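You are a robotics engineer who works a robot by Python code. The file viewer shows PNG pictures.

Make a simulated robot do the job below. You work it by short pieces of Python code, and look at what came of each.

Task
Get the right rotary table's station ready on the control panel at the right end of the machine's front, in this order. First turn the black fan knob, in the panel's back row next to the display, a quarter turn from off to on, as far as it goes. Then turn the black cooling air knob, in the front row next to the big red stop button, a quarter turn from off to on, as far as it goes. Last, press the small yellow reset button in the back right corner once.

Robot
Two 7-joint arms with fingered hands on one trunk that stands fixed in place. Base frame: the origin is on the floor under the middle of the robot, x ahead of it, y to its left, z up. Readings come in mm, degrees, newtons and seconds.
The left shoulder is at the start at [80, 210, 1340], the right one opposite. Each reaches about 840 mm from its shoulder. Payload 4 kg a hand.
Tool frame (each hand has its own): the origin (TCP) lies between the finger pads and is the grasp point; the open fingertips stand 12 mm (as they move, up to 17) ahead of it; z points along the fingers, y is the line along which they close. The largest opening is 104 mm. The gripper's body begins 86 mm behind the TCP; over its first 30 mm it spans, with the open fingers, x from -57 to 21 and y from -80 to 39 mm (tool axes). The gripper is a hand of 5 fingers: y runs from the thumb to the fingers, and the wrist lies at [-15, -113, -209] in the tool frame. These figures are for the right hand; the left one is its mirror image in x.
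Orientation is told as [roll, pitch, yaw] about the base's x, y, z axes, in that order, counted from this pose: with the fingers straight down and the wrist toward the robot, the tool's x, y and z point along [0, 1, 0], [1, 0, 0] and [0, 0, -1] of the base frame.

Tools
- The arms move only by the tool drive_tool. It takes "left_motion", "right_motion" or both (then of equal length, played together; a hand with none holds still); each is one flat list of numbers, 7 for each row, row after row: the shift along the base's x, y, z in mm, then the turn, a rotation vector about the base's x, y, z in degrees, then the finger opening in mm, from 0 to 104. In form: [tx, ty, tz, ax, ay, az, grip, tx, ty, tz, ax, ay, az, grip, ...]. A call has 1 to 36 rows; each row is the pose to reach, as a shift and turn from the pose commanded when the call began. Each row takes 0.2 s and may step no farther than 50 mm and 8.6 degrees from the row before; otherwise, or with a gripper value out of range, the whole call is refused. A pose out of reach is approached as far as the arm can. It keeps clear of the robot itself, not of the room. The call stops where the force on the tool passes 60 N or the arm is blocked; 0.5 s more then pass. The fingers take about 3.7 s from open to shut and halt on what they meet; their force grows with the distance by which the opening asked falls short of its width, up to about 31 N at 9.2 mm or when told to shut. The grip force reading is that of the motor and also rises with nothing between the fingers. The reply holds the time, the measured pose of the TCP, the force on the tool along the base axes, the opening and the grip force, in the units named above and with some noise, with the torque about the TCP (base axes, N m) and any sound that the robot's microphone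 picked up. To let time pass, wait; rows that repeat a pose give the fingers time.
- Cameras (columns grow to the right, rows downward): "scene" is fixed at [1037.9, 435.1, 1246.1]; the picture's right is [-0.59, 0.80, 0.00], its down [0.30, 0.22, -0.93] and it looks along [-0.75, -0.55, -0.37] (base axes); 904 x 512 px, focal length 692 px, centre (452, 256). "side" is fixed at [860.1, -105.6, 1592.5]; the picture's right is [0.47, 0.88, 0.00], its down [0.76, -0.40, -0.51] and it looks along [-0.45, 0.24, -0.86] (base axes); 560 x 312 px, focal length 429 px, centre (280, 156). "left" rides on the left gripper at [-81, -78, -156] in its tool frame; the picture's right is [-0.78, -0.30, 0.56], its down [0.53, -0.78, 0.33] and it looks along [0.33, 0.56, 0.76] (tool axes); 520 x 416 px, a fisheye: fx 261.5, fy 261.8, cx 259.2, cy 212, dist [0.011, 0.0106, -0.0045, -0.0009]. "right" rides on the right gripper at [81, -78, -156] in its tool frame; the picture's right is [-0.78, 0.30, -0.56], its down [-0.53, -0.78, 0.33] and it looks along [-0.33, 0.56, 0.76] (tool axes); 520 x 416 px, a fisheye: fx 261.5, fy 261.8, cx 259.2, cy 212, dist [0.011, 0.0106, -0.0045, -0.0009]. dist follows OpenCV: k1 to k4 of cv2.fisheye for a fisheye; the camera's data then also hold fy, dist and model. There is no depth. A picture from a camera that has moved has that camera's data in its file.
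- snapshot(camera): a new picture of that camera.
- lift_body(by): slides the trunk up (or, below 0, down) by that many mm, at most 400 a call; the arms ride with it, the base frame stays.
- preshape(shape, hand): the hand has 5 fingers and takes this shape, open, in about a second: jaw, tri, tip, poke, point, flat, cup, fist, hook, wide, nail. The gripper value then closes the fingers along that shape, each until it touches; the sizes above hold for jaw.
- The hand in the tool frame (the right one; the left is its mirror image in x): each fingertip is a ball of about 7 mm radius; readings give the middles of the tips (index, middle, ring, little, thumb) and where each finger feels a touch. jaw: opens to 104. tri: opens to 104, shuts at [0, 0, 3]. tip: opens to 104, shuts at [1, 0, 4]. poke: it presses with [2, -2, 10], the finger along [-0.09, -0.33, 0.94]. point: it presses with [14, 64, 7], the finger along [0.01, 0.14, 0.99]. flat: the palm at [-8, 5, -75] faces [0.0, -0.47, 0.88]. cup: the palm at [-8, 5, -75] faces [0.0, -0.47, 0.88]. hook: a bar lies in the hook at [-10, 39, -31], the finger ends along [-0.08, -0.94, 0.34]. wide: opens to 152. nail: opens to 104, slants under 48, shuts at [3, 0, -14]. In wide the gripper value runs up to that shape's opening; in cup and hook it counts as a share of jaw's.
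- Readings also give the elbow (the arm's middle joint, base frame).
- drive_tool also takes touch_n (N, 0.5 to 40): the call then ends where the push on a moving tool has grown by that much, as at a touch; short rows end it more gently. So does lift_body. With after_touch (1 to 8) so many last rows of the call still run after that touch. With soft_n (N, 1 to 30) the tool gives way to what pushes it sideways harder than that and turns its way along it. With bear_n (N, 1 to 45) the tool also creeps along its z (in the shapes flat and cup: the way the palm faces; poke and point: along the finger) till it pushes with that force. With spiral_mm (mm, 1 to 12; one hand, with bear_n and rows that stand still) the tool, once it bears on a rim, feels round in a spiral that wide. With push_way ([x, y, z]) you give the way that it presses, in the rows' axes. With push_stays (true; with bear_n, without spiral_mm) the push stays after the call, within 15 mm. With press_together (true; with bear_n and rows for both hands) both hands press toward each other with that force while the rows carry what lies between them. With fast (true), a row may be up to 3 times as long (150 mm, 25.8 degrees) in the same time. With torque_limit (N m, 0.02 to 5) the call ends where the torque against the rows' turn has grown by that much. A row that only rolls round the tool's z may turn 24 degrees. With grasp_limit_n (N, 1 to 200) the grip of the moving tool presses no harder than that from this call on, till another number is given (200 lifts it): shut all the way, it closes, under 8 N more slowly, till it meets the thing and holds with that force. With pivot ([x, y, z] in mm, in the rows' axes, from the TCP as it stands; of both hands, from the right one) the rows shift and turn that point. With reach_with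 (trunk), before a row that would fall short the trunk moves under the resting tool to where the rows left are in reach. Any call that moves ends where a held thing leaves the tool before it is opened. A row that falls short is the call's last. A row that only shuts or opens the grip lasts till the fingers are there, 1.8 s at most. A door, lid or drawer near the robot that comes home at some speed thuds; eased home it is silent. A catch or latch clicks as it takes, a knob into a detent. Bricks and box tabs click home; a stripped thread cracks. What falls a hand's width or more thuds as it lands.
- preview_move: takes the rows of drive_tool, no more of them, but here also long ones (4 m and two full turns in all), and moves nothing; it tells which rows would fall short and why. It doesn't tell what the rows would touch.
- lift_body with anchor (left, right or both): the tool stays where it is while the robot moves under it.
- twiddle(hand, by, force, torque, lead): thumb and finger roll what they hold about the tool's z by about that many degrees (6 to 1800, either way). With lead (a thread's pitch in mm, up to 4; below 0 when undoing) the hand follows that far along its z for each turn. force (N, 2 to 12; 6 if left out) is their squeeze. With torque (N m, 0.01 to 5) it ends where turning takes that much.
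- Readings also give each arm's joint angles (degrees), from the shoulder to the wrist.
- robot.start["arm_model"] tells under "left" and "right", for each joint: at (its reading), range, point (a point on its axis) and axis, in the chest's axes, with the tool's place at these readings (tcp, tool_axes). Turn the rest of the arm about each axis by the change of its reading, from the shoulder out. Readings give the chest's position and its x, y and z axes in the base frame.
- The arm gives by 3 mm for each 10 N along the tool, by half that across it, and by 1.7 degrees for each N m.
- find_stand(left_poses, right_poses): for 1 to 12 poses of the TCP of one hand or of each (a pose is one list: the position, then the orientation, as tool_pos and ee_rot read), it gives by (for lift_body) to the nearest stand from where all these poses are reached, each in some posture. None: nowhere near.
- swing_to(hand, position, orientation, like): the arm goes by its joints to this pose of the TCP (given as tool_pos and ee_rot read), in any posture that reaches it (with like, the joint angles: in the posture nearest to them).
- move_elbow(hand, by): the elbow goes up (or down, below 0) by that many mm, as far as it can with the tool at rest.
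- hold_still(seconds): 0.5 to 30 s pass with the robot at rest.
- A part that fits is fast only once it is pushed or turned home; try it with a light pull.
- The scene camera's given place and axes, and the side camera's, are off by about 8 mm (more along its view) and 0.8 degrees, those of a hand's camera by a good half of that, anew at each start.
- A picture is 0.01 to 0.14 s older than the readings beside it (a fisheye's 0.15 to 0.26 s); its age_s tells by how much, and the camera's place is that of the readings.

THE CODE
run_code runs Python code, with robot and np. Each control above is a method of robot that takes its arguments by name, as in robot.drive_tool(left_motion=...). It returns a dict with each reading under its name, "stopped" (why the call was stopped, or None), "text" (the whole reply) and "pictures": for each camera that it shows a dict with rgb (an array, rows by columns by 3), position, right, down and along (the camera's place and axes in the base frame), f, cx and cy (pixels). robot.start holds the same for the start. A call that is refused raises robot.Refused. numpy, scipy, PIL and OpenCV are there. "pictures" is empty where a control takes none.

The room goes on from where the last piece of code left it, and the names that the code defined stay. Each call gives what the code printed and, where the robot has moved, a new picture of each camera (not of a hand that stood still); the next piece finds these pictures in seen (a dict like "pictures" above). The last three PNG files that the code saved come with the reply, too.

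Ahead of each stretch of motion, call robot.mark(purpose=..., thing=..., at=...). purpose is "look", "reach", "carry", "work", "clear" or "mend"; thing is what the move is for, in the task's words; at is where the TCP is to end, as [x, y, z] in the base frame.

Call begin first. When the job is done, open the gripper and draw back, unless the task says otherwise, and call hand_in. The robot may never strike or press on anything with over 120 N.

Request:
begin()

```text
The code runs in /workdir/runs/start0.
t: 0.0
left_tool_pos: [556.5, 259.1, 1064.3]
left_ee_rot: [-0.1, 0.1, 0.0]
left_ft_force: [0.4, -0.8, -0.2]
left_wrist_torque: [-0.02, 0.03, 0.02]
left_finger_gap: 104.0
left_grasp_force: 0.0
left_shape: jaw
left_fingertips: [[-6.4, 58.2, 3.4], [10.5, 59.5, 3.6], [28.3, 60.5, -0.7], [43.4, 56.9, -19.1], [0.9, -59.1, 2.3]]
left_joint angles: [8.8, 31.9, 1.7, 95.7, 5.4, -91.1, -8.6]
left_elbow: [220.4, 227.7, 1076.2]
right_tool_pos: [330.3, -150.5, 1097.5]
right_ee_rot: [0.0, 0.1, -0.1]
right_ft_force: [0.1, 0.0, 0.2]
right_wrist_torque: [0.0, 0.0, 0.0]
right_finger_gap: 103.4
right_grasp_force: 0.0
right_shape: jaw
right_fingertips: [[5.0, 58.2, 3.0], [-11.4, 58.7, 4.1], [-27.6, 59.1, 0.4], [-43.4, 57.2, -18.6], [0.4, -58.6, 2.5]]
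right_joint angles: [-24.6, 4.6, 6.3, 144.6, -12.3, -113.0, 9.7]
right_elbow: [83.1, -206.2, 1037.3]
trunk travel left (down, up): [-715.0, 125.0]
chest position: [3.5, 0.9, 1339.7]
chest axes: [[1.0, 0.0, -0.002], [0.0, 1.0, -0.0003], [0.002, 0.0003, 1.0]]
at 0 s; pictures: scene, right, left, side
```

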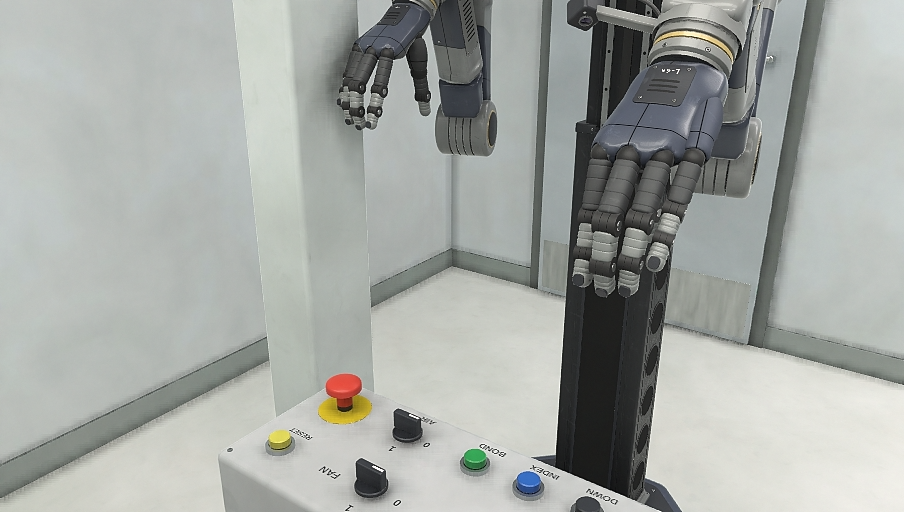

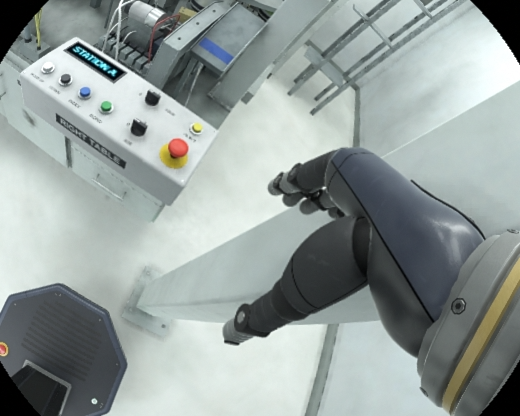

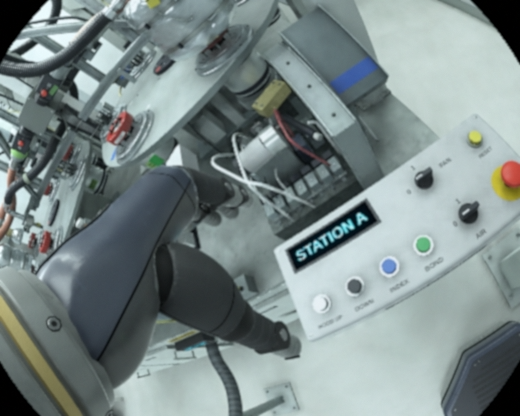

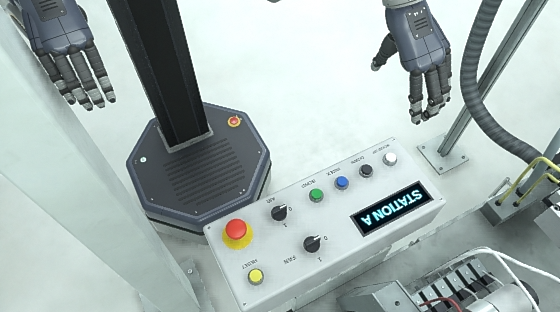

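```python
import numpy as np, cv2
from PIL import Image
S=robot.start
print(S.keys())
P=S['pictures']
for k,v in P.items():
    print(k,{a:(b if a!='rgb' else b.shape) for a,b in v.items()})
print(S['arm_model'])
def crop(p,box,s,name):
    im=Image.fromarray(p['rgb']).crop(box)
    im=im.resize((im.width*s,im.height*s),Image.BICUBIC); im.save(name)
crop(P['scene'],(240,360,500,512),5,'a.png')
crop(P['side'],(210,180,370,300),7,'b.png')
crop(P['left'],(380,110,520,250),7,'c.png')
```

```text
dict_keys(['stopped', 'text', 't', 'left_tool_pos', 'left_ee_rot', 'left_ft_force', 'left_wrist_torque', 'left_finger_gap', 'left_grasp_force', 'left_shape', 'left_fingertips', 'left_joint angles', 'left_elbow', 'right_tool_pos', 'right_ee_rot', 'right_ft_force', 'right_wrist_torque', 'right_finger_gap', 'right_grasp_force', 'right_shape', 'right_fingertips', 'right_joint angles', 'right_elbow', 'trunk travel left (down, up)', 'chest position', 'chest axes', 'pictures', 'arm_model'])
scene {'position': array([1037.9,  435.1, 1246.1]), 'right': array([-0.5935,  0.8048,  0.    ]), 'down': array([ 0.2979,  0.2196, -0.929 ]), 'along': array([-0.7477, -0.5514, -0.3701]), 'f': 692.2, 'cx': 452.0, 'cy': 256.0, 'age_s': 0.032, 'rgb': (512, 904, 3)}
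right {'position': array([ 251.9,  -68.5, 1254.6]), 'right': array([ 0.2963, -0.7767,  0.5559]), 'down': array([-0.7773, -0.5343, -0.3321]), 'along': array([ 0.555 , -0.3337, -0.7621]), 'f': 261.5, 'cx': 259.2, 'cy': 212.0, 'fy': 261.8, 'dist': array([ 0.011 ,  0.0106, -0.0045, -0.0009]), 'model': 'fisheye', 'age_s': 0.197, 'rgb': (416, 520, 3)}
left {'position': array([ 480.5,  178.4, 1219.7]), 'right': array([-0.2951, -0.7769, -0.5562]), 'down': array([-0.7774,  0.5336, -0.3329]), 'along': array([ 0.5554,  0.3342, -0.7614]), 'f': 261.5, 'cx': 259.2, 'cy': 212.0, 'fy': 261.8, 'dist': array([ 0.011 ,  0.0106, -0.0045, -0.0009]), 'model': 'fisheye', 'age_s': 0.216, 'rgb': (416, 520, 3)}
side {'position': array([ 860.1, -105.6, 1592.5]), 'right': array([0.468 , 0.8837, 0.    ]), 'down': array([ 0.7587, -0.4018, -0.5128]), 'along': array([-0.4532,  0.24  , -0.8585]), 'f': 428.6, 'cx': 280.0, 'cy': 156.0, 'age_s': 0.037, 'rgb': (312, 560, 3)}
{'left': {'at': [8.76, 31.89, 1.73, 95.73, 5.4, -91.05, -8.63], 'range': [[-107.0, 107.0], [-66.0, 124.0], [-147.0, 147.0], [2.0, 147.0], [-164.0, 164.0], [-115.0, 115.0], [-172.0, 172.0]], 'point': [[77.2, 209.6, 70.3], [77.3, 209.6, 0.3], [124.5, 216.9, -76.0], [217.8, 230.7, -264.7], [280.3, 243.1, -190.1], [438.7, 273.7, -65.3], [481.0, 273.8, -121.1]], 'axis': [[-0.002, -0.0003, 1.0], [0.1522, -0.9883, 0.0], [-0.5238, -0.0806, 0.848], [0.1774, -0.984, 0.016], [-0.7767, -0.15, -0.6118], [0.1197, -0.9887, 0.0904], [-0.6041, -0.0003, 0.7969]], 'slides': [False, False, False, False, False, False, False], 'tcp': [552.8, 258.8, -274.3], 'tool_axes': [[-0.0002, 1.0, 0.0003], [1.0, 0.0002, 0.0028], [0.0028, 0.0003, -1.0]]}, 'right': {'at': [-24.64, 4.58, 6.33, 144.58, -12.27, -112.97, 9.67], 'range': [[-107.0, 107.0], [-66.0, 124.0], [-147.0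, 147.0], [2.0, 147.0], [-164.0, 164.0], [-115.0, 115.0], [-172.0, 172.0]], 'point': [[77.2, -210.4, 70.2], [77.3, -210.3, 0.2], [84.0, -207.3, -89.5], [80.8, -206.5, -300.4], [111.3, -197.2, -207.7], [210.8, -165.8, -32.4], [253.1, -165.8, -88.2]], 'axis': [[0.002, 0.0003, -1.0], [0.4169, -0.909, 0.0006], [0.0746, 0.0336, -0.9966], [0.3144, -0.9493, -0.0084], [0.4878, 0.1539, 0.8593], [0.1341, -0.9859, 0.1005], [0.6039, 0.0009, -0.7971]], 'slides': [False, False, False, False, False, False, False], 'tcp': [324.8, -150.6, -241.3], 'tool_axes': [[-0.0001, 1.0, 0.001], [1.0, 0.0001, 0.0026], [0.0026, 0.001, -1.0]]}}
at 0 s; pictures: a.png, b.png, c.png
```

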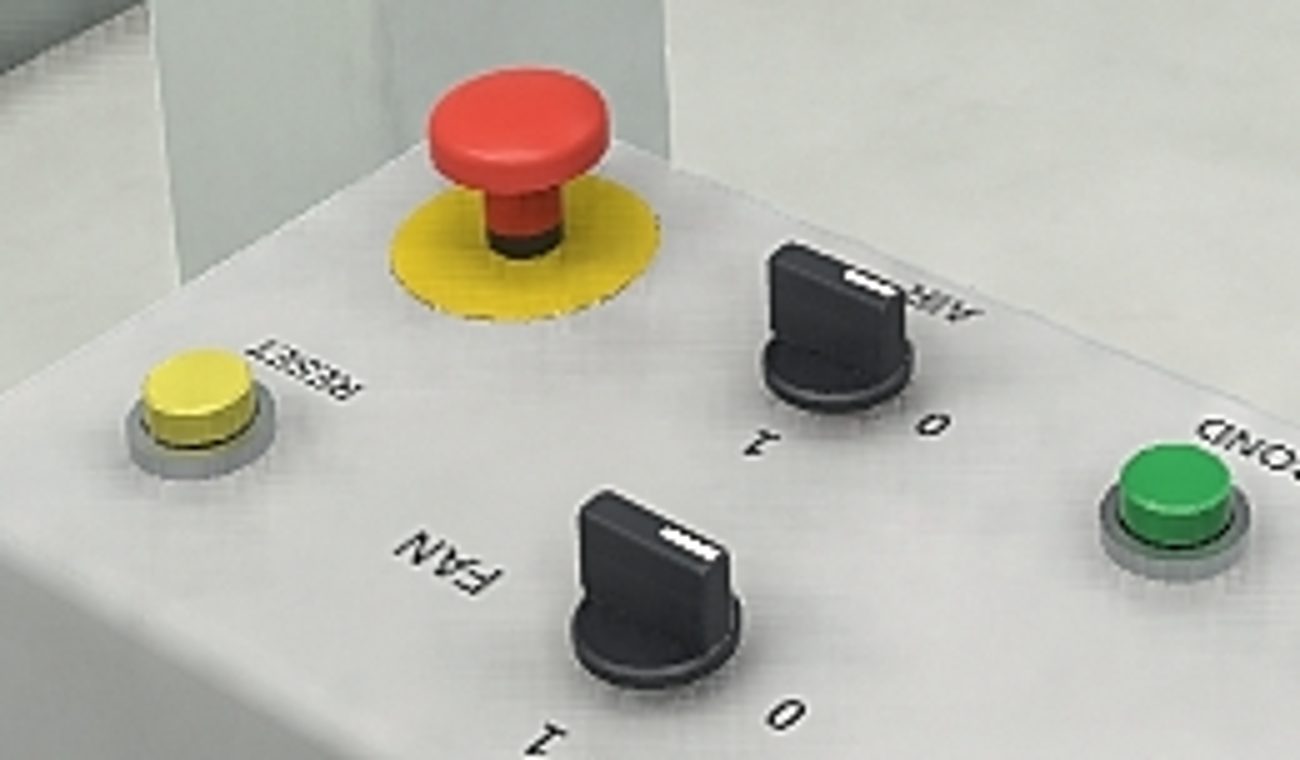

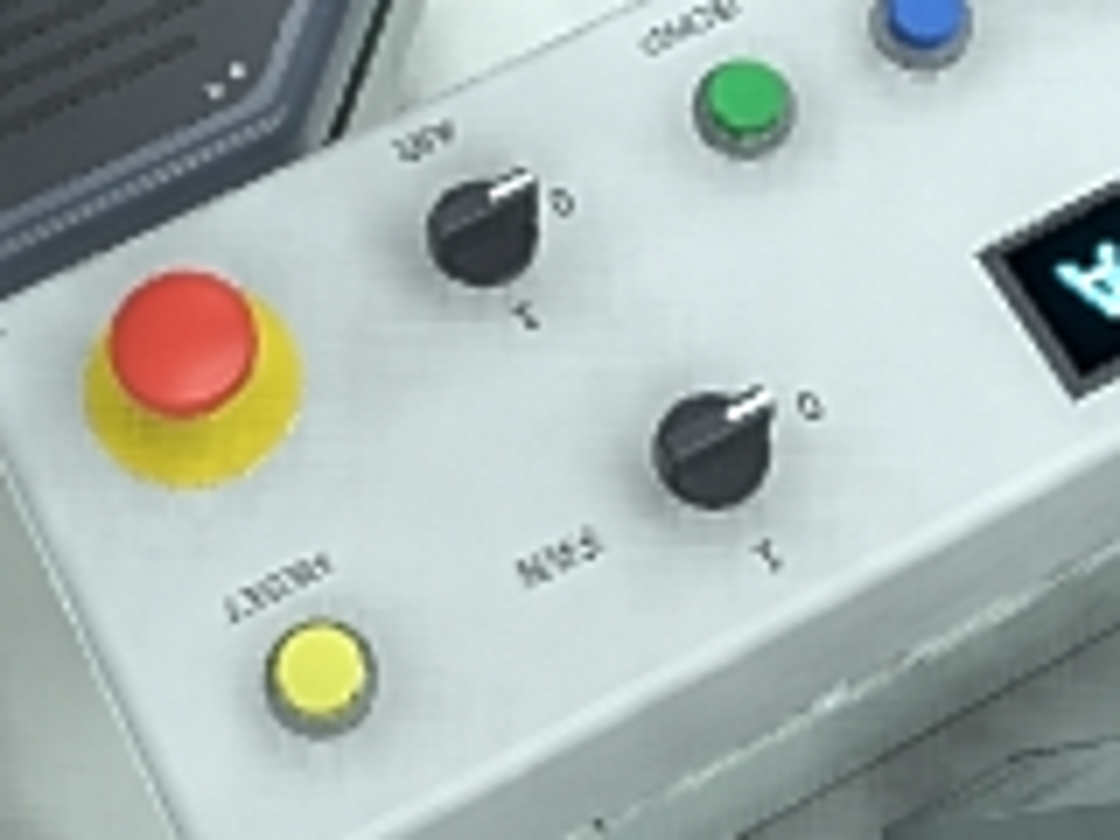

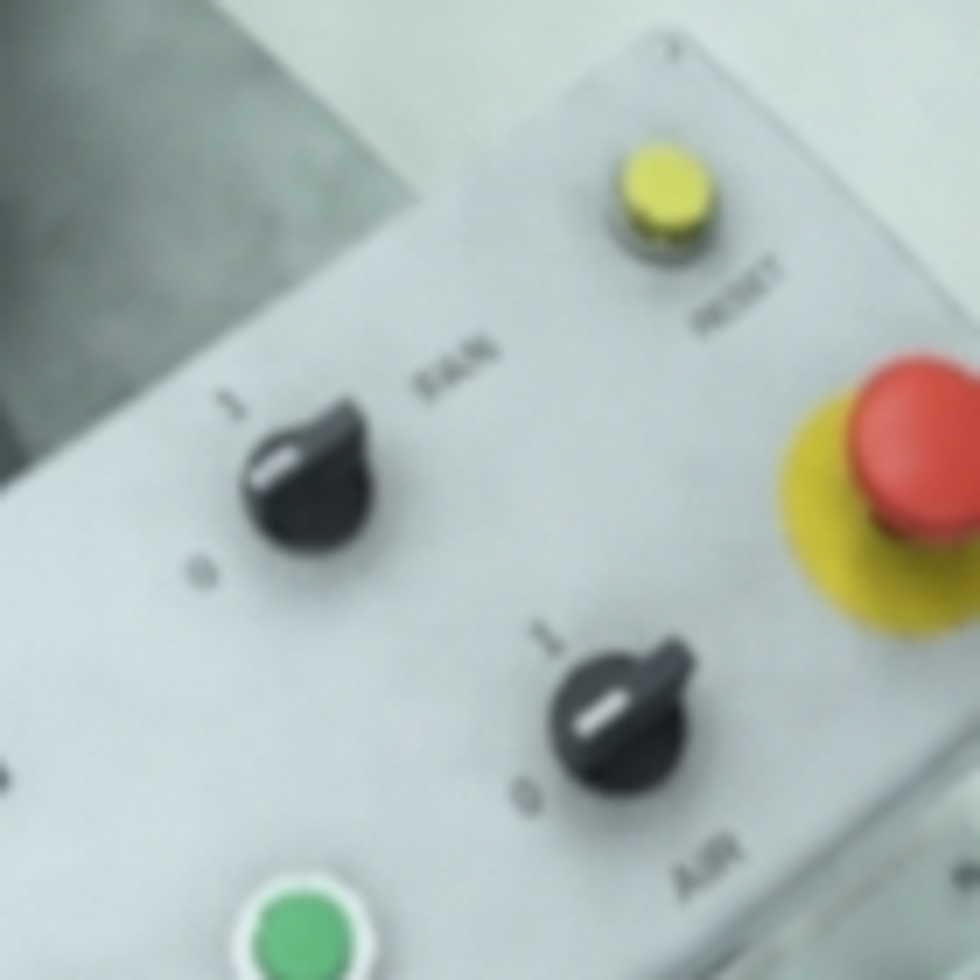

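```python
crop(P['right'],(90,70,230,190),8,'a.png')
crop(P['right'],(10,30,150,150),8,'b.png')
crop(P['left'],(270,190,450,350),6,'c.png')
```

```text
at 0 s; pictures: a.png, b.png, c.png
```

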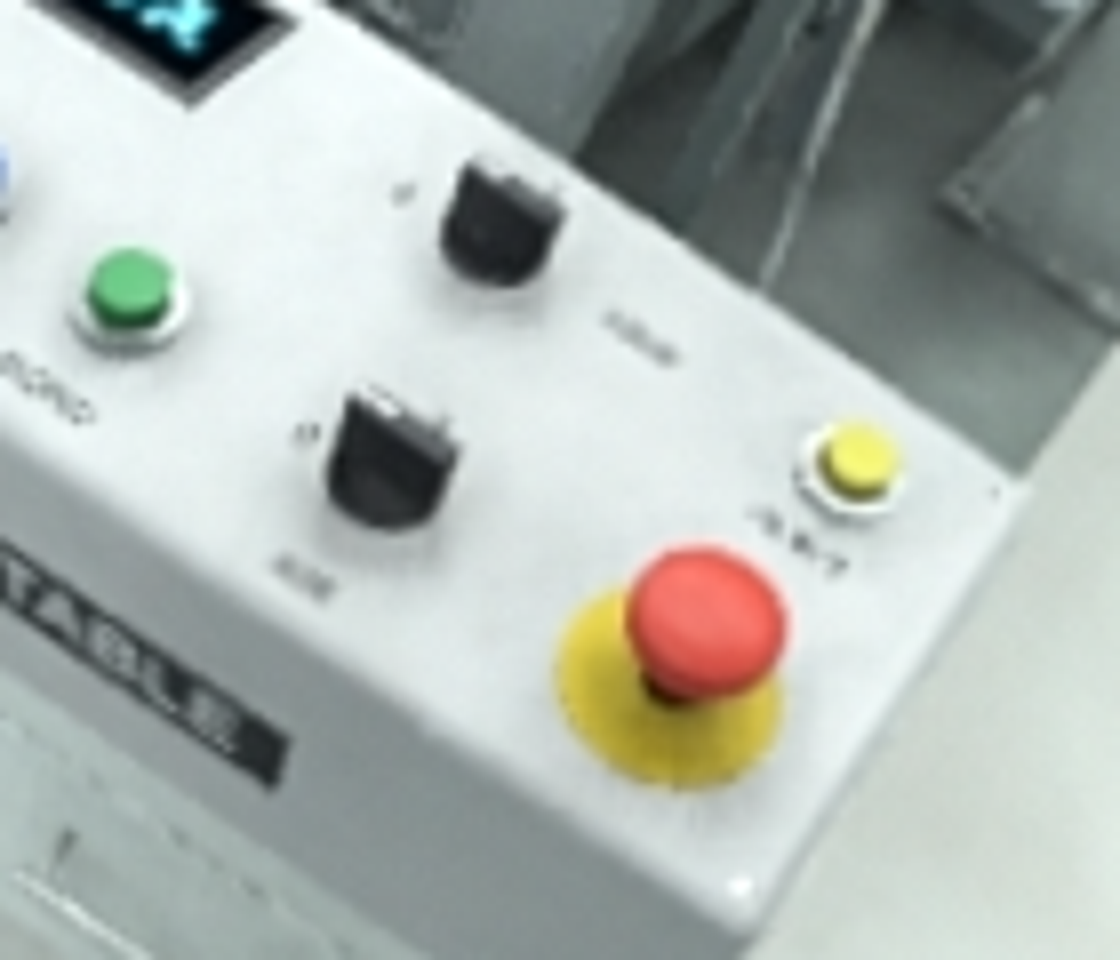

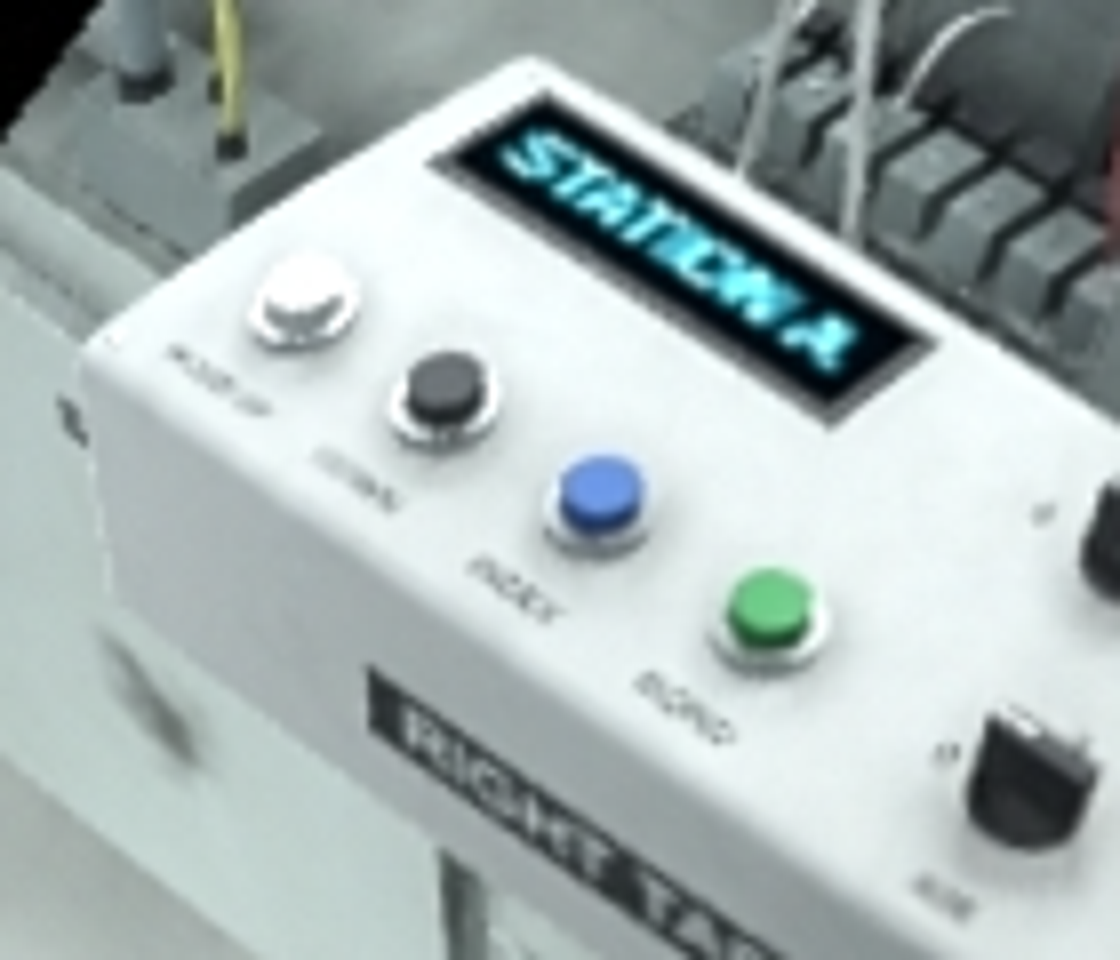

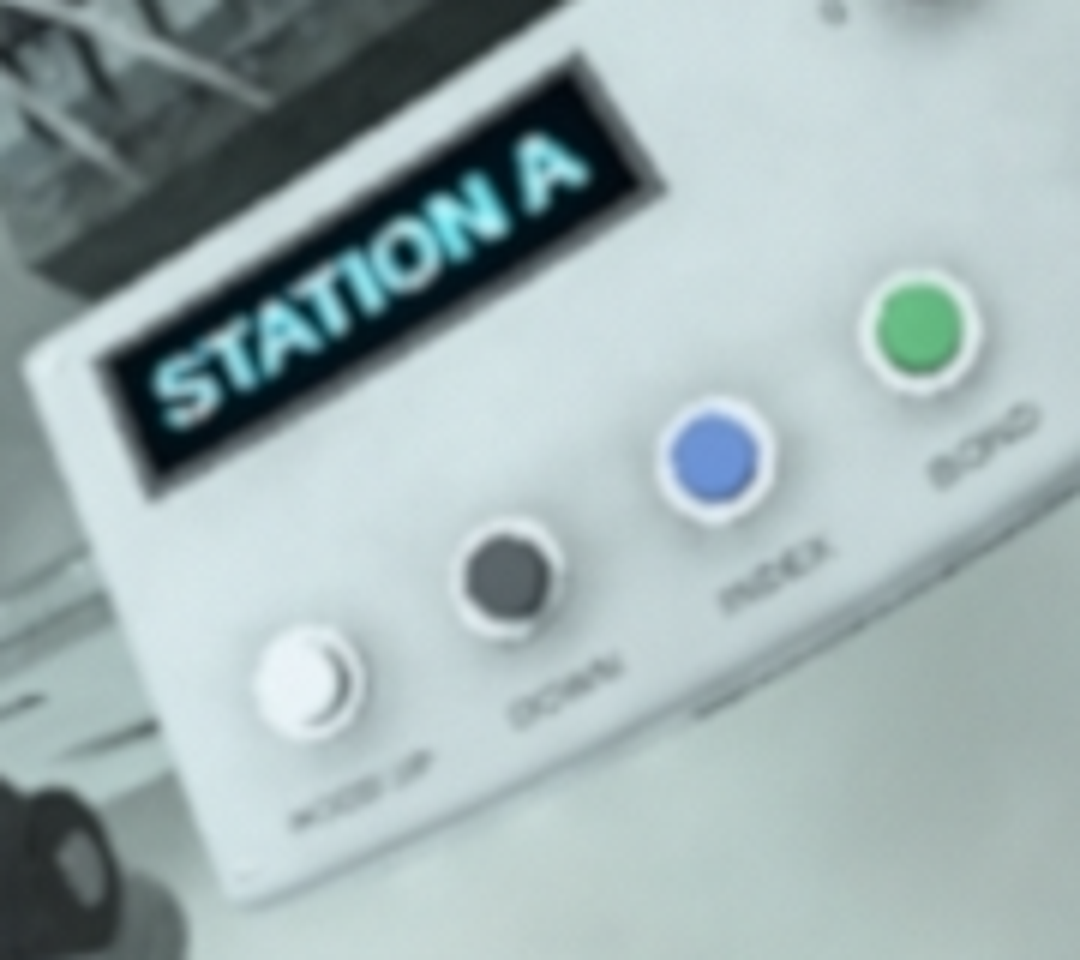

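```python
crop(P['side'],(290,125,460,255),7,'a.png')
crop(P['scene'],(440,412,660,512),6,'b.png')
crop(P['scene'],(200,0,760,320),2,'c.png')
```

```text
at 0 s; pictures: a.png, b.png, c.png
```

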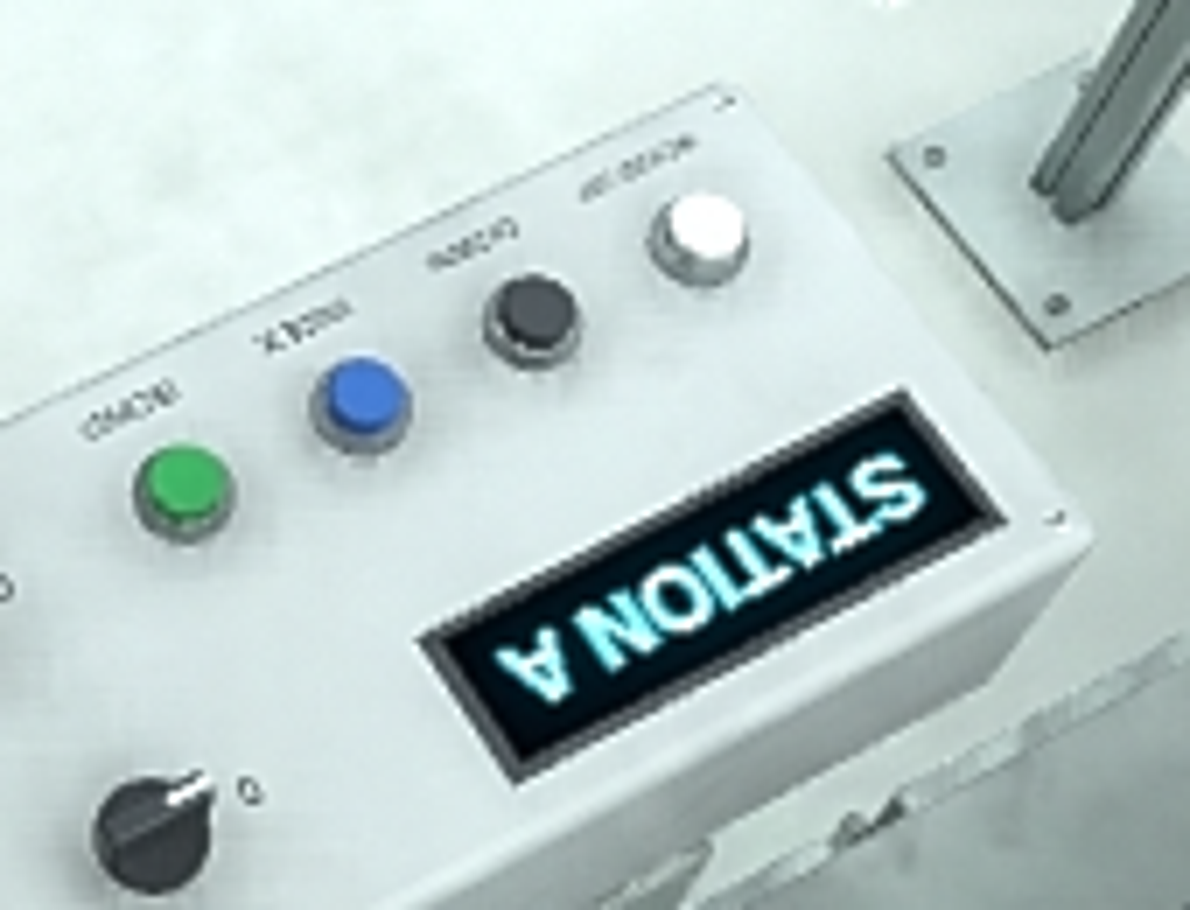

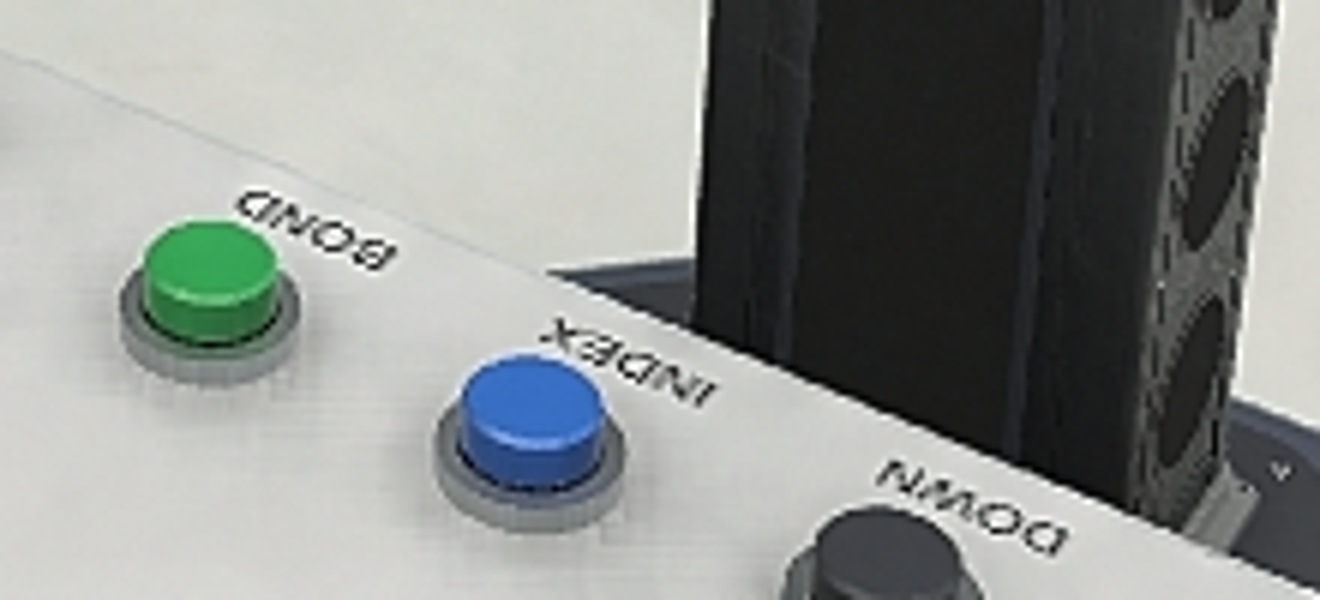

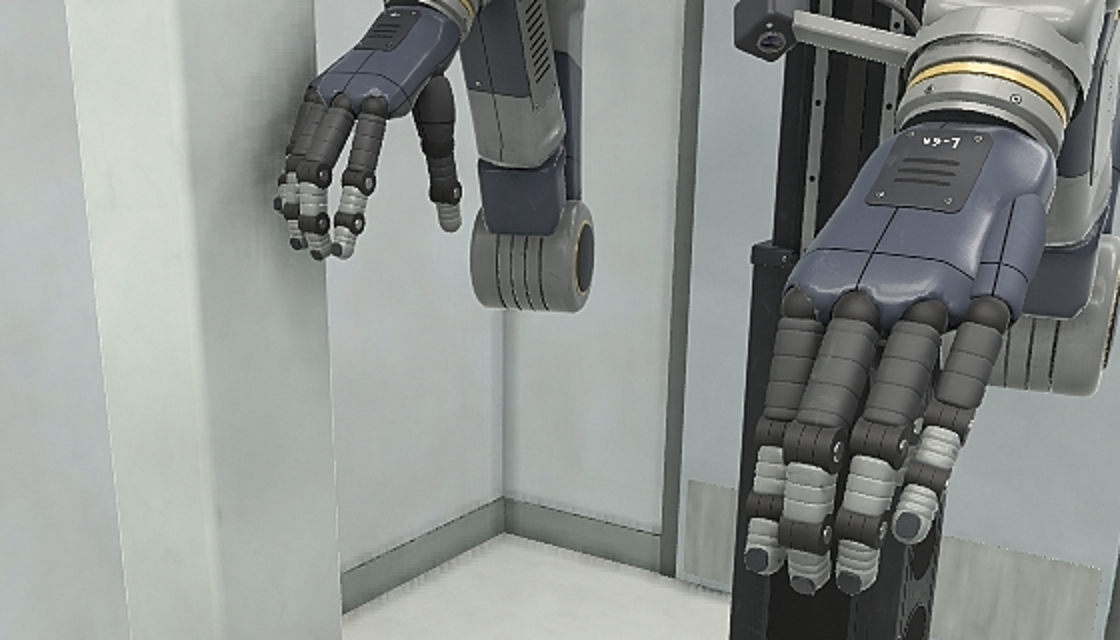

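```python
from scipy.spatial.transform import Rotation as Rot
from scipy.optimize import least_squares
def camR(p): return np.array([p['right'],p['down'],p['along']])
def proj(p,X,d=None):
    R=camR(p); c=np.array(p['position'],float)
    v=(np.atleast_2d(X)-c)@R.T
    if d is not None:
        v=Rot.from_rotvec(np.radians(d[3:6])).apply(v-d[:3])
    if p.get('model')=='fisheye':
        r=np.hypot(v[:,0],v[:,1]); th=np.arctan2(r,v[:,2]); k=p['dist']
        td=th*(1+k[0]*th**2+k[1]*th**4+k[2]*th**6+k[3]*th**8)
        return np.c_[p['f']*td*v[:,0]/r+p['cx'],p['fy']*td*v[:,1]/r+p['cy']]
    return np.c_[p['f']*v[:,0]/v[:,2]+p['cx'],p['f']*v[:,1]/v[:,2]+p['cy']]
def ray(p,uv,d=None):
    x=(uv[0]-p['cx'])/p['f']; y=(uv[1]-p['cy'])/p.get('fy',p['f'])
    if p.get('model')=='fisheye':
        td=np.hypot(x,y); th=td;k=p['dist']
        for _ in range(20): th=td/(1+k[0]*th**2+k[1]*th**4+k[2]*th**6+k[3]*th**8)
        v=np.array([np.sin(th)*x/td,np.sin(th)*y/td,np.cos(th)])
    else: v=np.array([x,y,1.]); v/=np.linalg.norm(v)
    o=np.zeros(3)
    if d is not None:
        v=Rot.from_rotvec(np.radians(d[3:6])).inv().apply(v); o=d[:3]
    R=camR(p)
    return np.array(p['position'])+o@R, v@R
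def tri(rs):
    A=np.zeros((3,3));b=np.zeros(3)
    for o,v in rs:
        M=np.eye(3)-np.outer(v,v)/(v@v);A+=M;b+=M@o
    return np.linalg.solve(A,b)
def C(x0,y0,s): return lambda X,Y:(x0+X/s,y0+Y/s)
sc=C(240,360,5); sc2=C(440,412,6); sd=C(210,180,7); sd2=C(290,125,7); lf=C(380,110,7); lf2=C(270,190,6); rt=C(90,70,8); rt2=C(10,30,8)
obs={
'reset':{'scene':sc(198,382),'side':sd(320,668),'left':lf(667,186),'right':rt(862,455)},
'stop':{'scene':sc(519,115),'side':sd(183,340),'right':rt(708,612)},
'ring':{'scene':sc(526,246),'side':sd(192,386),'right':rt(670,685)},
'green':{'scene':sc2(210,260),'side':sd2(186,479),'left':lf2(919,328),'right':rt2(770,600)},
'blue':{'scene':sc2(533,398),'side':sd2(365,393),'left':lf2(713,458),'right':rt2(603,486)},
'black':{'scene':sc2(889,552),'side':sd2(538,308),'left':lf2(505,578),'right':rt2(446,378)},
'white':{'side':sd2(708,226),'left':lf2(297,682),'right':rt2(305,282)},
'fanmark':{'scene':sc(689,544),'side':sd(746,405),'left':lf(274,467)},
'airmark':{'scene':sc(870,282),'side':sd(511,186),'left':lf(601,714),'right':rt(380,403)},
'fan0':{'scene':sc(786,715),'side':sd(810,406),'left':lf(201,573),'right':rt(404,193)},
'fan1':{'scene':sc(546,739),'side':sd(767,556),'left':lf(232,405)},
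'air0':{'scene':sc(933,425),'side':sd(563,203),'left':lf(527,797),'right':rt(307,433)},
'air1':{'scene':sc(762,443),'side':sd(526,317),'left':lf(546,638)},
'd1':{'side':sd2(414,639),'left':lf2(668,189),'right':rt2(831,428)},
'd2':{'side':sd2(517,786),'left':lf2(580,47),'right':rt2(940,343)},
'd3':{'side':sd2(1008,520),'left':lf2(91,363),'right':rt2(541,88)},
'd4':{'side':sd2(903,386),'left':lf2(150,503),'right':rt2(424,162)},
'screw':{'scene':(230,450.5),'left':lf(675,48),'right':rt(995,490)},
}
X0={k:tri([ray(P[c],uv) for c,uv in o.items()]) for k,o in obs.items()}
cams=['scene','side','left','right']
names=list(obs)
def res(x):
    r=[]
    D={c:x[6*i:6*i+6] for i,c in enumerate(cams)}
    for c in cams:
        s=1 if c in('scene','side') else .55
        r+=list(D[c]/(s*np.array([4,4,7,.5,.5,.5])))
    for j,n in enumerate(names):
        X=x[24+3*j:27+3*j]
        for c,uv in obs[n].items(): r+=list((proj(P[c],X,D[c])[0]-uv)/.4)
    return np.array(r)
sol=least_squares(res,np.r_[np.zeros(24),np.concatenate([X0[n] for n in names])])
D={c:sol.x[6*i:6*i+6] for i,c in enumerate(cams)}
X={n:sol.x[24+3*j:27+3*j] for j,n in enumerate(names)}
np.set_printoptions(precision=2,suppress=True)
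print(sol.cost,D)
for n in names: print(n,X0[n],X[n])
cov=np.linalg.inv(sol.jac.T@sol.jac); print(np.sqrt(np.diag(cov))[24:27])
```

```text
21.186215687564932 {'scene': array([ 7.13, -4.58,  1.18, -0.94, -0.78, -0.28]), 'side': array([ 0.49, -0.18, -2.78, -0.27,  0.28,  0.13]), 'left': array([ 0.05, -3.25,  5.15, -0.02,  0.27,  0.  ]), 'right': array([-1.06,  1.97,  0.14,  0.24, -0.11,  0.02])}
reset [658.98 -50.37 819.81] [651.5  -47.65 829.17]
stop [573.66 -42.85 839.85] [562.1  -42.79 849.22]
ring [573.56 -43.6  805.64] [561.99 -43.47 815.38]
green [566.41 130.53 819.66] [561.07 130.92 828.85]
blue [565.86 190.53 820.01] [560.68 190.35 828.87]
black [565.2  250.69 820.79] [560.38 249.95 828.86]
white [561.99 312.43 826.31] [561.02 310.31 828.36]
fanmark [651.03  76.2  828.96] [645.93  80.38 843.88]
airmark [567.24  53.41 834.66] [561.43  55.13 844.  ]
fan0 [653.2  101.93 807.61] [646.34 102.6  816.52]
fan1 [682.39  67.33 801.19] [676.5   71.57 816.62]
air0 [567.65  70.06 806.81] [561.91  71.37 816.33]
air1 [590.91  41.14 799.58] [587.33  46.73 816.53]
d1 [630.34 166.96 815.93] [629.45 166.22 816.88]
d2 [679.73 167.29 816.33] [678.49 166.53 817.38]
d3 [678.7  337.74 814.59] [676.77 335.28 817.04]
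d4 [629.83 337.23 814.42] [628.34 334.6  817.12]
screw [696.06 -91.85 802.8 ] [684.78 -85.9  815.75]
[2.7  2.13 3.67]
at 0 s; pictures: none, as the robot has not moved
```

```python
from PIL import ImageDraw
R0=np.array([[0,1,0],[1,0,0],[0,0,-1.]]).T
def toolR(rpy): return Rot.from_euler('xyz',rpy,degrees=True).as_matrix()@R0
def tips(r,h): return np.array(r[h+'_tool_pos'])+np.array(r[h+'_fingertips'])@toolR(r[h+'_ee_rot']).T
def over(p,box,s,sets,name=None):
    im=Image.fromarray(p['rgb']).crop(box); im=im.resize((im.width*s,im.height*s),Image.BICUBIC)
    dr=ImageDraw.Draw(im)
    for uv,col,rad in sets:
        for u,v in uv:
            x=(u-box[0])*s;y=(v-box[1])*s
            dr.ellipse((x-rad,y-rad,x+rad,y+rad),outline=col)
    if name: im.save(name)
    return im
def cat(ims,name):
    W=sum(i.width for i in ims);H=max(i.height for i in ims)
    o=Image.new('RGB',(W,H));x=0
    for i in ims:o.paste(i,(x,0));x+=i.width
    o.save(name)
T=np.r_[tips(S,'left'),tips(S,'right')]
def ov(c,box,s): return over(P[c],box,s,[(proj(P[c],T),'red',3),(proj(P[c],T,D[c]),'lime',3)])
cat([ov('scene',(560,220,690,310),6),ov('scene',(325,70,445,145),6)],'a.png')
cat([ov('side',(360,50,460,135),7),ov('side',(45,60,125,120),8)],'b.png')
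cat([ov('left',(180,160,320,370),4),ov('right',(210,150,360,360),4)],'c.png')
```

```text
at 0 s; pictures: a.png, b.png, c.png
```

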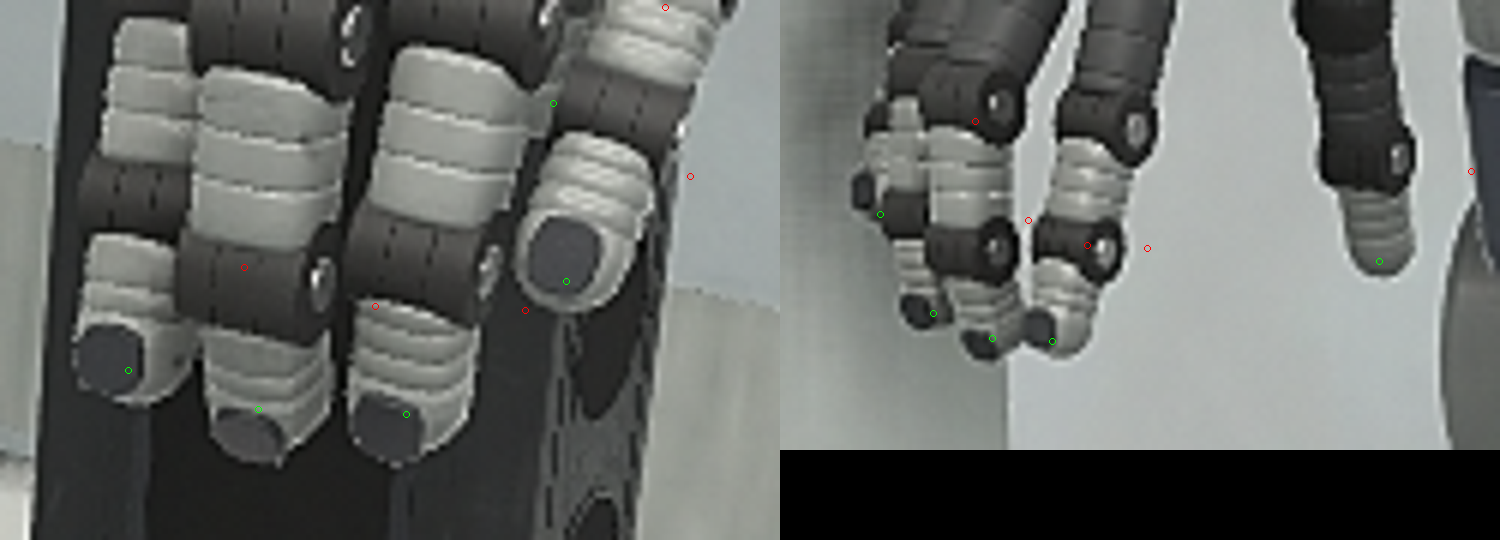

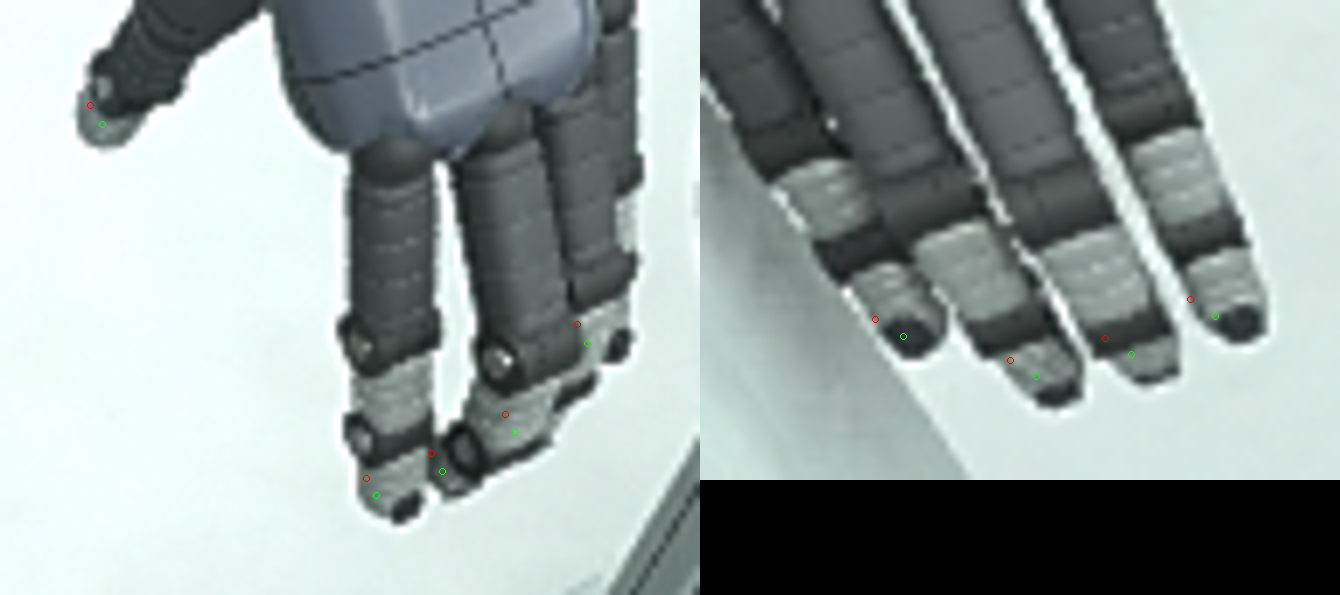

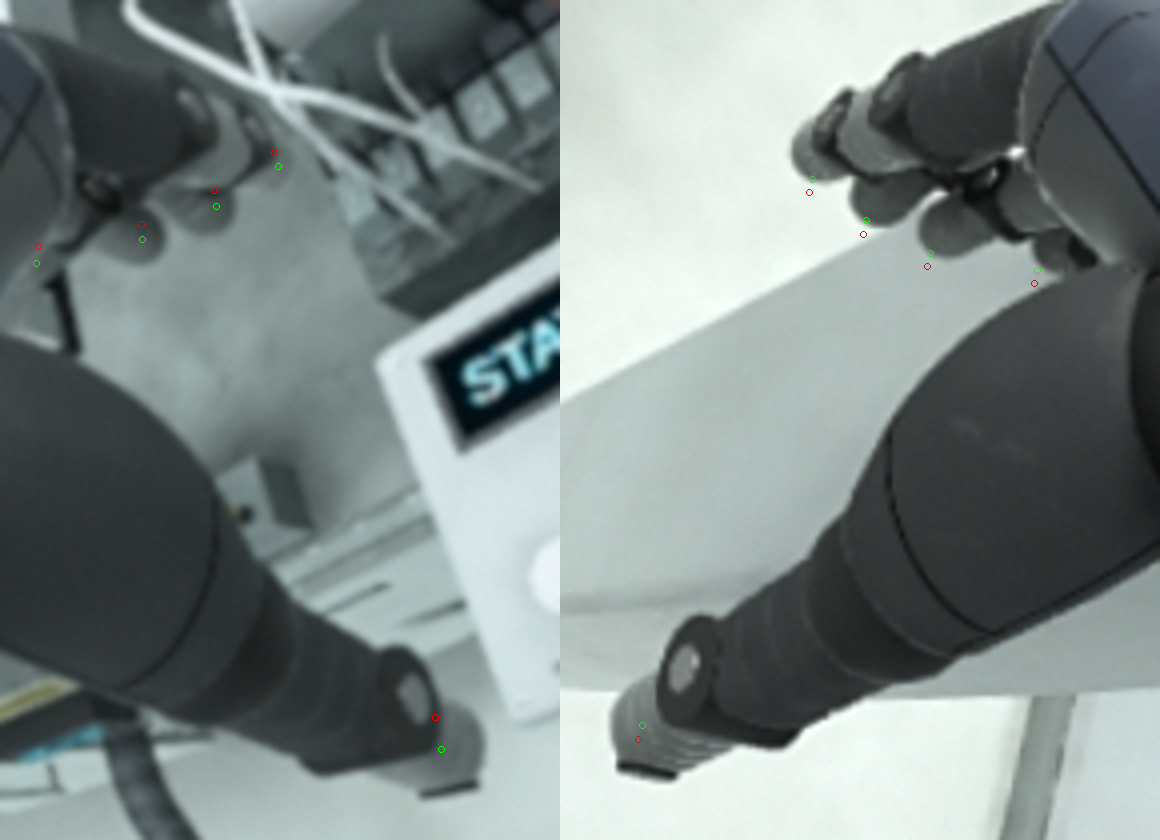

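```python
a1=C(560,220,6); a2=lambda X,Y:(325+(X-780)/6,70+Y/6); b1=C(360,50,7); b2=lambda X,Y:(45+(X-700)/8,60+Y/8); c1=C(180,160,4); c2=lambda X,Y:(210+(X-560)/4,150+Y/4)
known=[('scene',T[0],a1(135,353)),('scene',T[1],a1(268,408)),('scene',T[2],a1(411,407)),('scene',T[3],a1(575,260)),
('scene',T[5],a2(1060,330)),('scene',T[6],a2(992,331)),('scene',T[9],a2(1381,246)),
('side',T[0],b1(390,490)),('side',T[4],b1(108,119)),('side',T[5],b2(1232,308)),('side',T[7],b2(1046,372)),('side',T[8],b2(906,322)),
('left',T[1],c1(208,203)),('left',T[2],c1(138,236)),('left',T[4],c1(443,745)),
('right',T[5],c2(820,153)),('right',T[6],c2(879,198)),('right',T[7],c2(947,230)),('right',T[9],c2(650,725))]
def res2(x):
    r=list(res(x))
    D={c:x[6*i:6*i+6] for i,c in enumerate(cams)}
    for c,Xk,uv in known:
        dist=np.linalg.norm(Xk-P[c]['position'])
        r+=list((proj(P[c],Xk,D[c])[0]-uv)/(3*P[c]['f']/dist))
    return np.array(r)
sol2=least_squares(res2,sol.x)
D={c:sol2.x[6*i:6*i+6] for i,c in enumerate(cams)}
X={n:sol2.x[24+3*j:27+3*j] for j,n in enumerate(names)}
print(sol2.cost,D)
for n in names: print(n,X[n])
cov=np.linalg.inv(sol2.jac.T@sol2.jac); print(np.sqrt(np.diag(cov))[24:27])
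def onz(p,uv,z,d=None):
    o,v=ray(p,uv,d); return o+v*(z-o[2])/v[2]
zt=X['fanmark'][2]; zp=X['fan0'][2]
for uv in [(580,505),(607,489),(729,551),(705,570)]: print('fin',onz(P['scene'],sc(*uv),zt,D['scene']))
print('fan base',onz(P['scene'],sc(656,622),zp+5,D['scene']),onz(P['side'],sd(712,451),zp+4,D['side']),onz(P['left'],lf(308,490),zp+4,D['left']))
print('air base',onz(P['scene'],sc(838,357),zp+5,D['scene']),onz(P['side'],sd(483,233),zp+4,D['side']),onz(P['left'],lf(619,724),zp+4,D['left']))
for uv in [(138,305),(147,280),(160,318)]: print('pillar foot',onz(P['right'],uv,10,D['right']))
print('pillar side',onz(P['side'],(190,280),10,D['side']))
print('post',onz(P['side'],(442,153),10,D['side']),onz(P['left'],(282,402),10,D['left']))
print(robot.find_stand(left_poses=[[646,71,836,0,0,0],[646,71,836,0,0,-45],[646,71,836,0,0,-95],[646,71,880,0,0,-95],[562,46,836,0,0,0],[562,46,836,0,0,-95],[651,-48,835,0,0,-50]]))
```

```text
25.75066609019331 {'scene': array([ 6.54, -3.98,  1.6 , -0.83, -0.8 , -0.24]), 'side': array([-0.98,  0.76, -2.48, -0.25,  0.26,  0.17]), 'left': array([ 1.23, -2.69,  6.2 ,  0.03,  0.19, -0.05]), 'right': array([-1.92,  4.62,  1.17,  0.26, -0.09, -0.05])}
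reset [651.05 -48.84 825.87]
stop [561.39 -43.93 845.92]
ring [561.28 -44.58 811.94]
green [560.39 130.3  825.81]
blue [560.01 189.9  825.95]
black [559.7  249.66 826.04]
white [560.37 310.11 825.66]
fanmark [645.49  79.6  840.9 ]
airmark [560.74  54.27 840.88]
fan0 [645.87 101.88 813.44]
fan1 [676.13  70.76 813.51]
air0 [561.22  70.58 813.13]
air1 [586.71  45.84 813.3 ]
d1 [628.95 165.69 813.84]
d2 [678.12 165.99 814.33]
d3 [676.37 335.07 814.31]
d4 [627.83 334.4  814.42]
screw [684.39 -87.25 812.33]
[1.32 1.13 1.64]
fin [648.94  55.55 840.9 ]
fin [642.49  56.41 840.9 ]
fin [642.86  86.77 840.9 ]
fin [649.46  86.73 840.9 ]
fan base [645.1   69.78 818.44] [645.16  70.99 817.44] [646.11  70.53 817.44]
air base [560.17  44.75 818.44] [560.39  45.77 817.44] [561.26  44.8  817.44]
pillar foot [ 339.03 -221.87   10.  ]
pillar foot [ 463.65 -208.89   10.  ]
pillar foot [ 331.44 -340.05   10.  ]
pillar side [ 330.63 -207.52   10.  ]
post [325.31 960.57  10.  ] [312.88 964.77  10.  ]
{'stopped': None, 'text': 'by: None', 'by': None, 'pictures': {}}
at 0 s; pictures: scene, side
```

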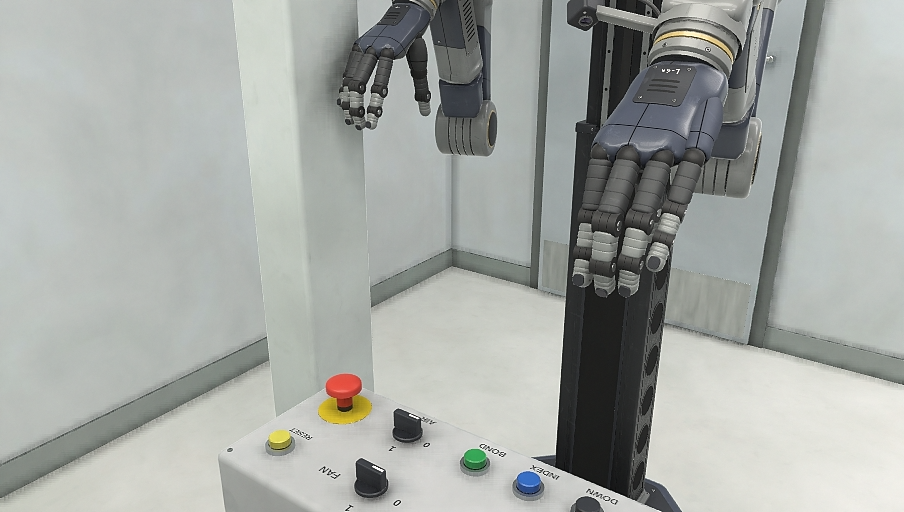

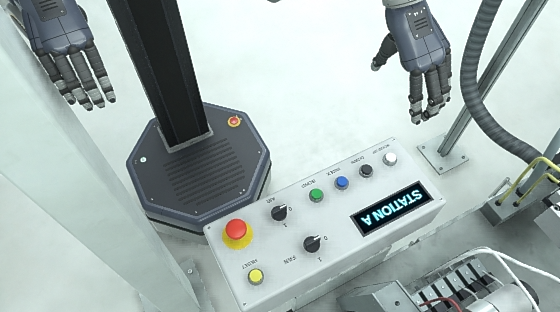

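```python
FAN=np.array([645.6,70.6,841.]);AIR=np.array([560.7,45.4,841.]);RST=X['reset'].copy()
def rpy(R): return list(R.as_euler('xyz',degrees=True))
def Rz(a): return Rot.from_euler('z',a,degrees=True)
for yaw in [0,-45,-60,-75,-85,-90,-95]:
    print(yaw,robot.find_stand(left_poses=[[646,71,834,0,0,yaw]])['by'],robot.find_stand(left_poses=[[561,45,834,0,0,yaw]])['by'])
for r,p in [(5,0),(8,0),(12,0),(0,8),(5,8),(8,8),(10,10)]:
    print(r,p,robot.find_stand(left_poses=[[646,71,834,r,p,y] for y in (0,-45,-70,-95)]+[[646,71,875,r,p,-92]]+[[561,45,834,r,p,y] for y in (0,-45,-70,-95)])['text'])
pv=robot.preview_move(left_motion=[89,-188,-170,0,0,0,40, 89,-188,-230,0,0,0,40, 89,-188,-230,0,0,-45,40, 89,-188,-230,0,0,-92,40])
print(pv)
```

```text
0 -200.0 -100.0
-45 -300.0 -100.0
-60 -300.0 -100.0
-75 -300.0 -200.0
-85 None -300.0
-90 None -300.0
-95 None -300.0
5 0 by: None
8 0 by: -300.0
12 0 by: -300.0
0 8 by: None
5 8 by: None
8 8 by: -300.0
10 10 by: -300.0
{'stopped': None, 'text': 'left hand would fall short: row 4 (row 4: joint 4 at its end (1 is at the shoulder); short by 2.0 mm and 32.0 degrees; the last pose is in reach with the trunk moved by -200.0 mm; with reach_with the robot looks for a place from which the rows are in reach)\nleft fingertips at the last pose, as now bent (base frame): [[637.0, 13.0, 831.0], [654.0, 12.0, 830.0], [671.0, 10.0, 834.0], [686.0, 13.0, 853.0], [647.0, 130.0, 832.0]]', 'left hand would fall short': 'row 4 (row 4: joint 4 at its end (1 is at the shoulder); short by 2.0 mm and 32.0 degrees; the last pose is in reach with the trunk moved by -200.0 mm; with reach_with the robot looks for a place from which the rows are in reach)', 'left fingertips at the last pose, as now bent (base frame)': [[637.0, 13.0, 831.0], [654.0, 12.0, 830.0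], [671.0, 10.0, 834.0], [686.0, 13.0, 853.0], [647.0, 130.0, 832.0]], 'pictures': {}}
at 0 s; pictures: scene, side
```

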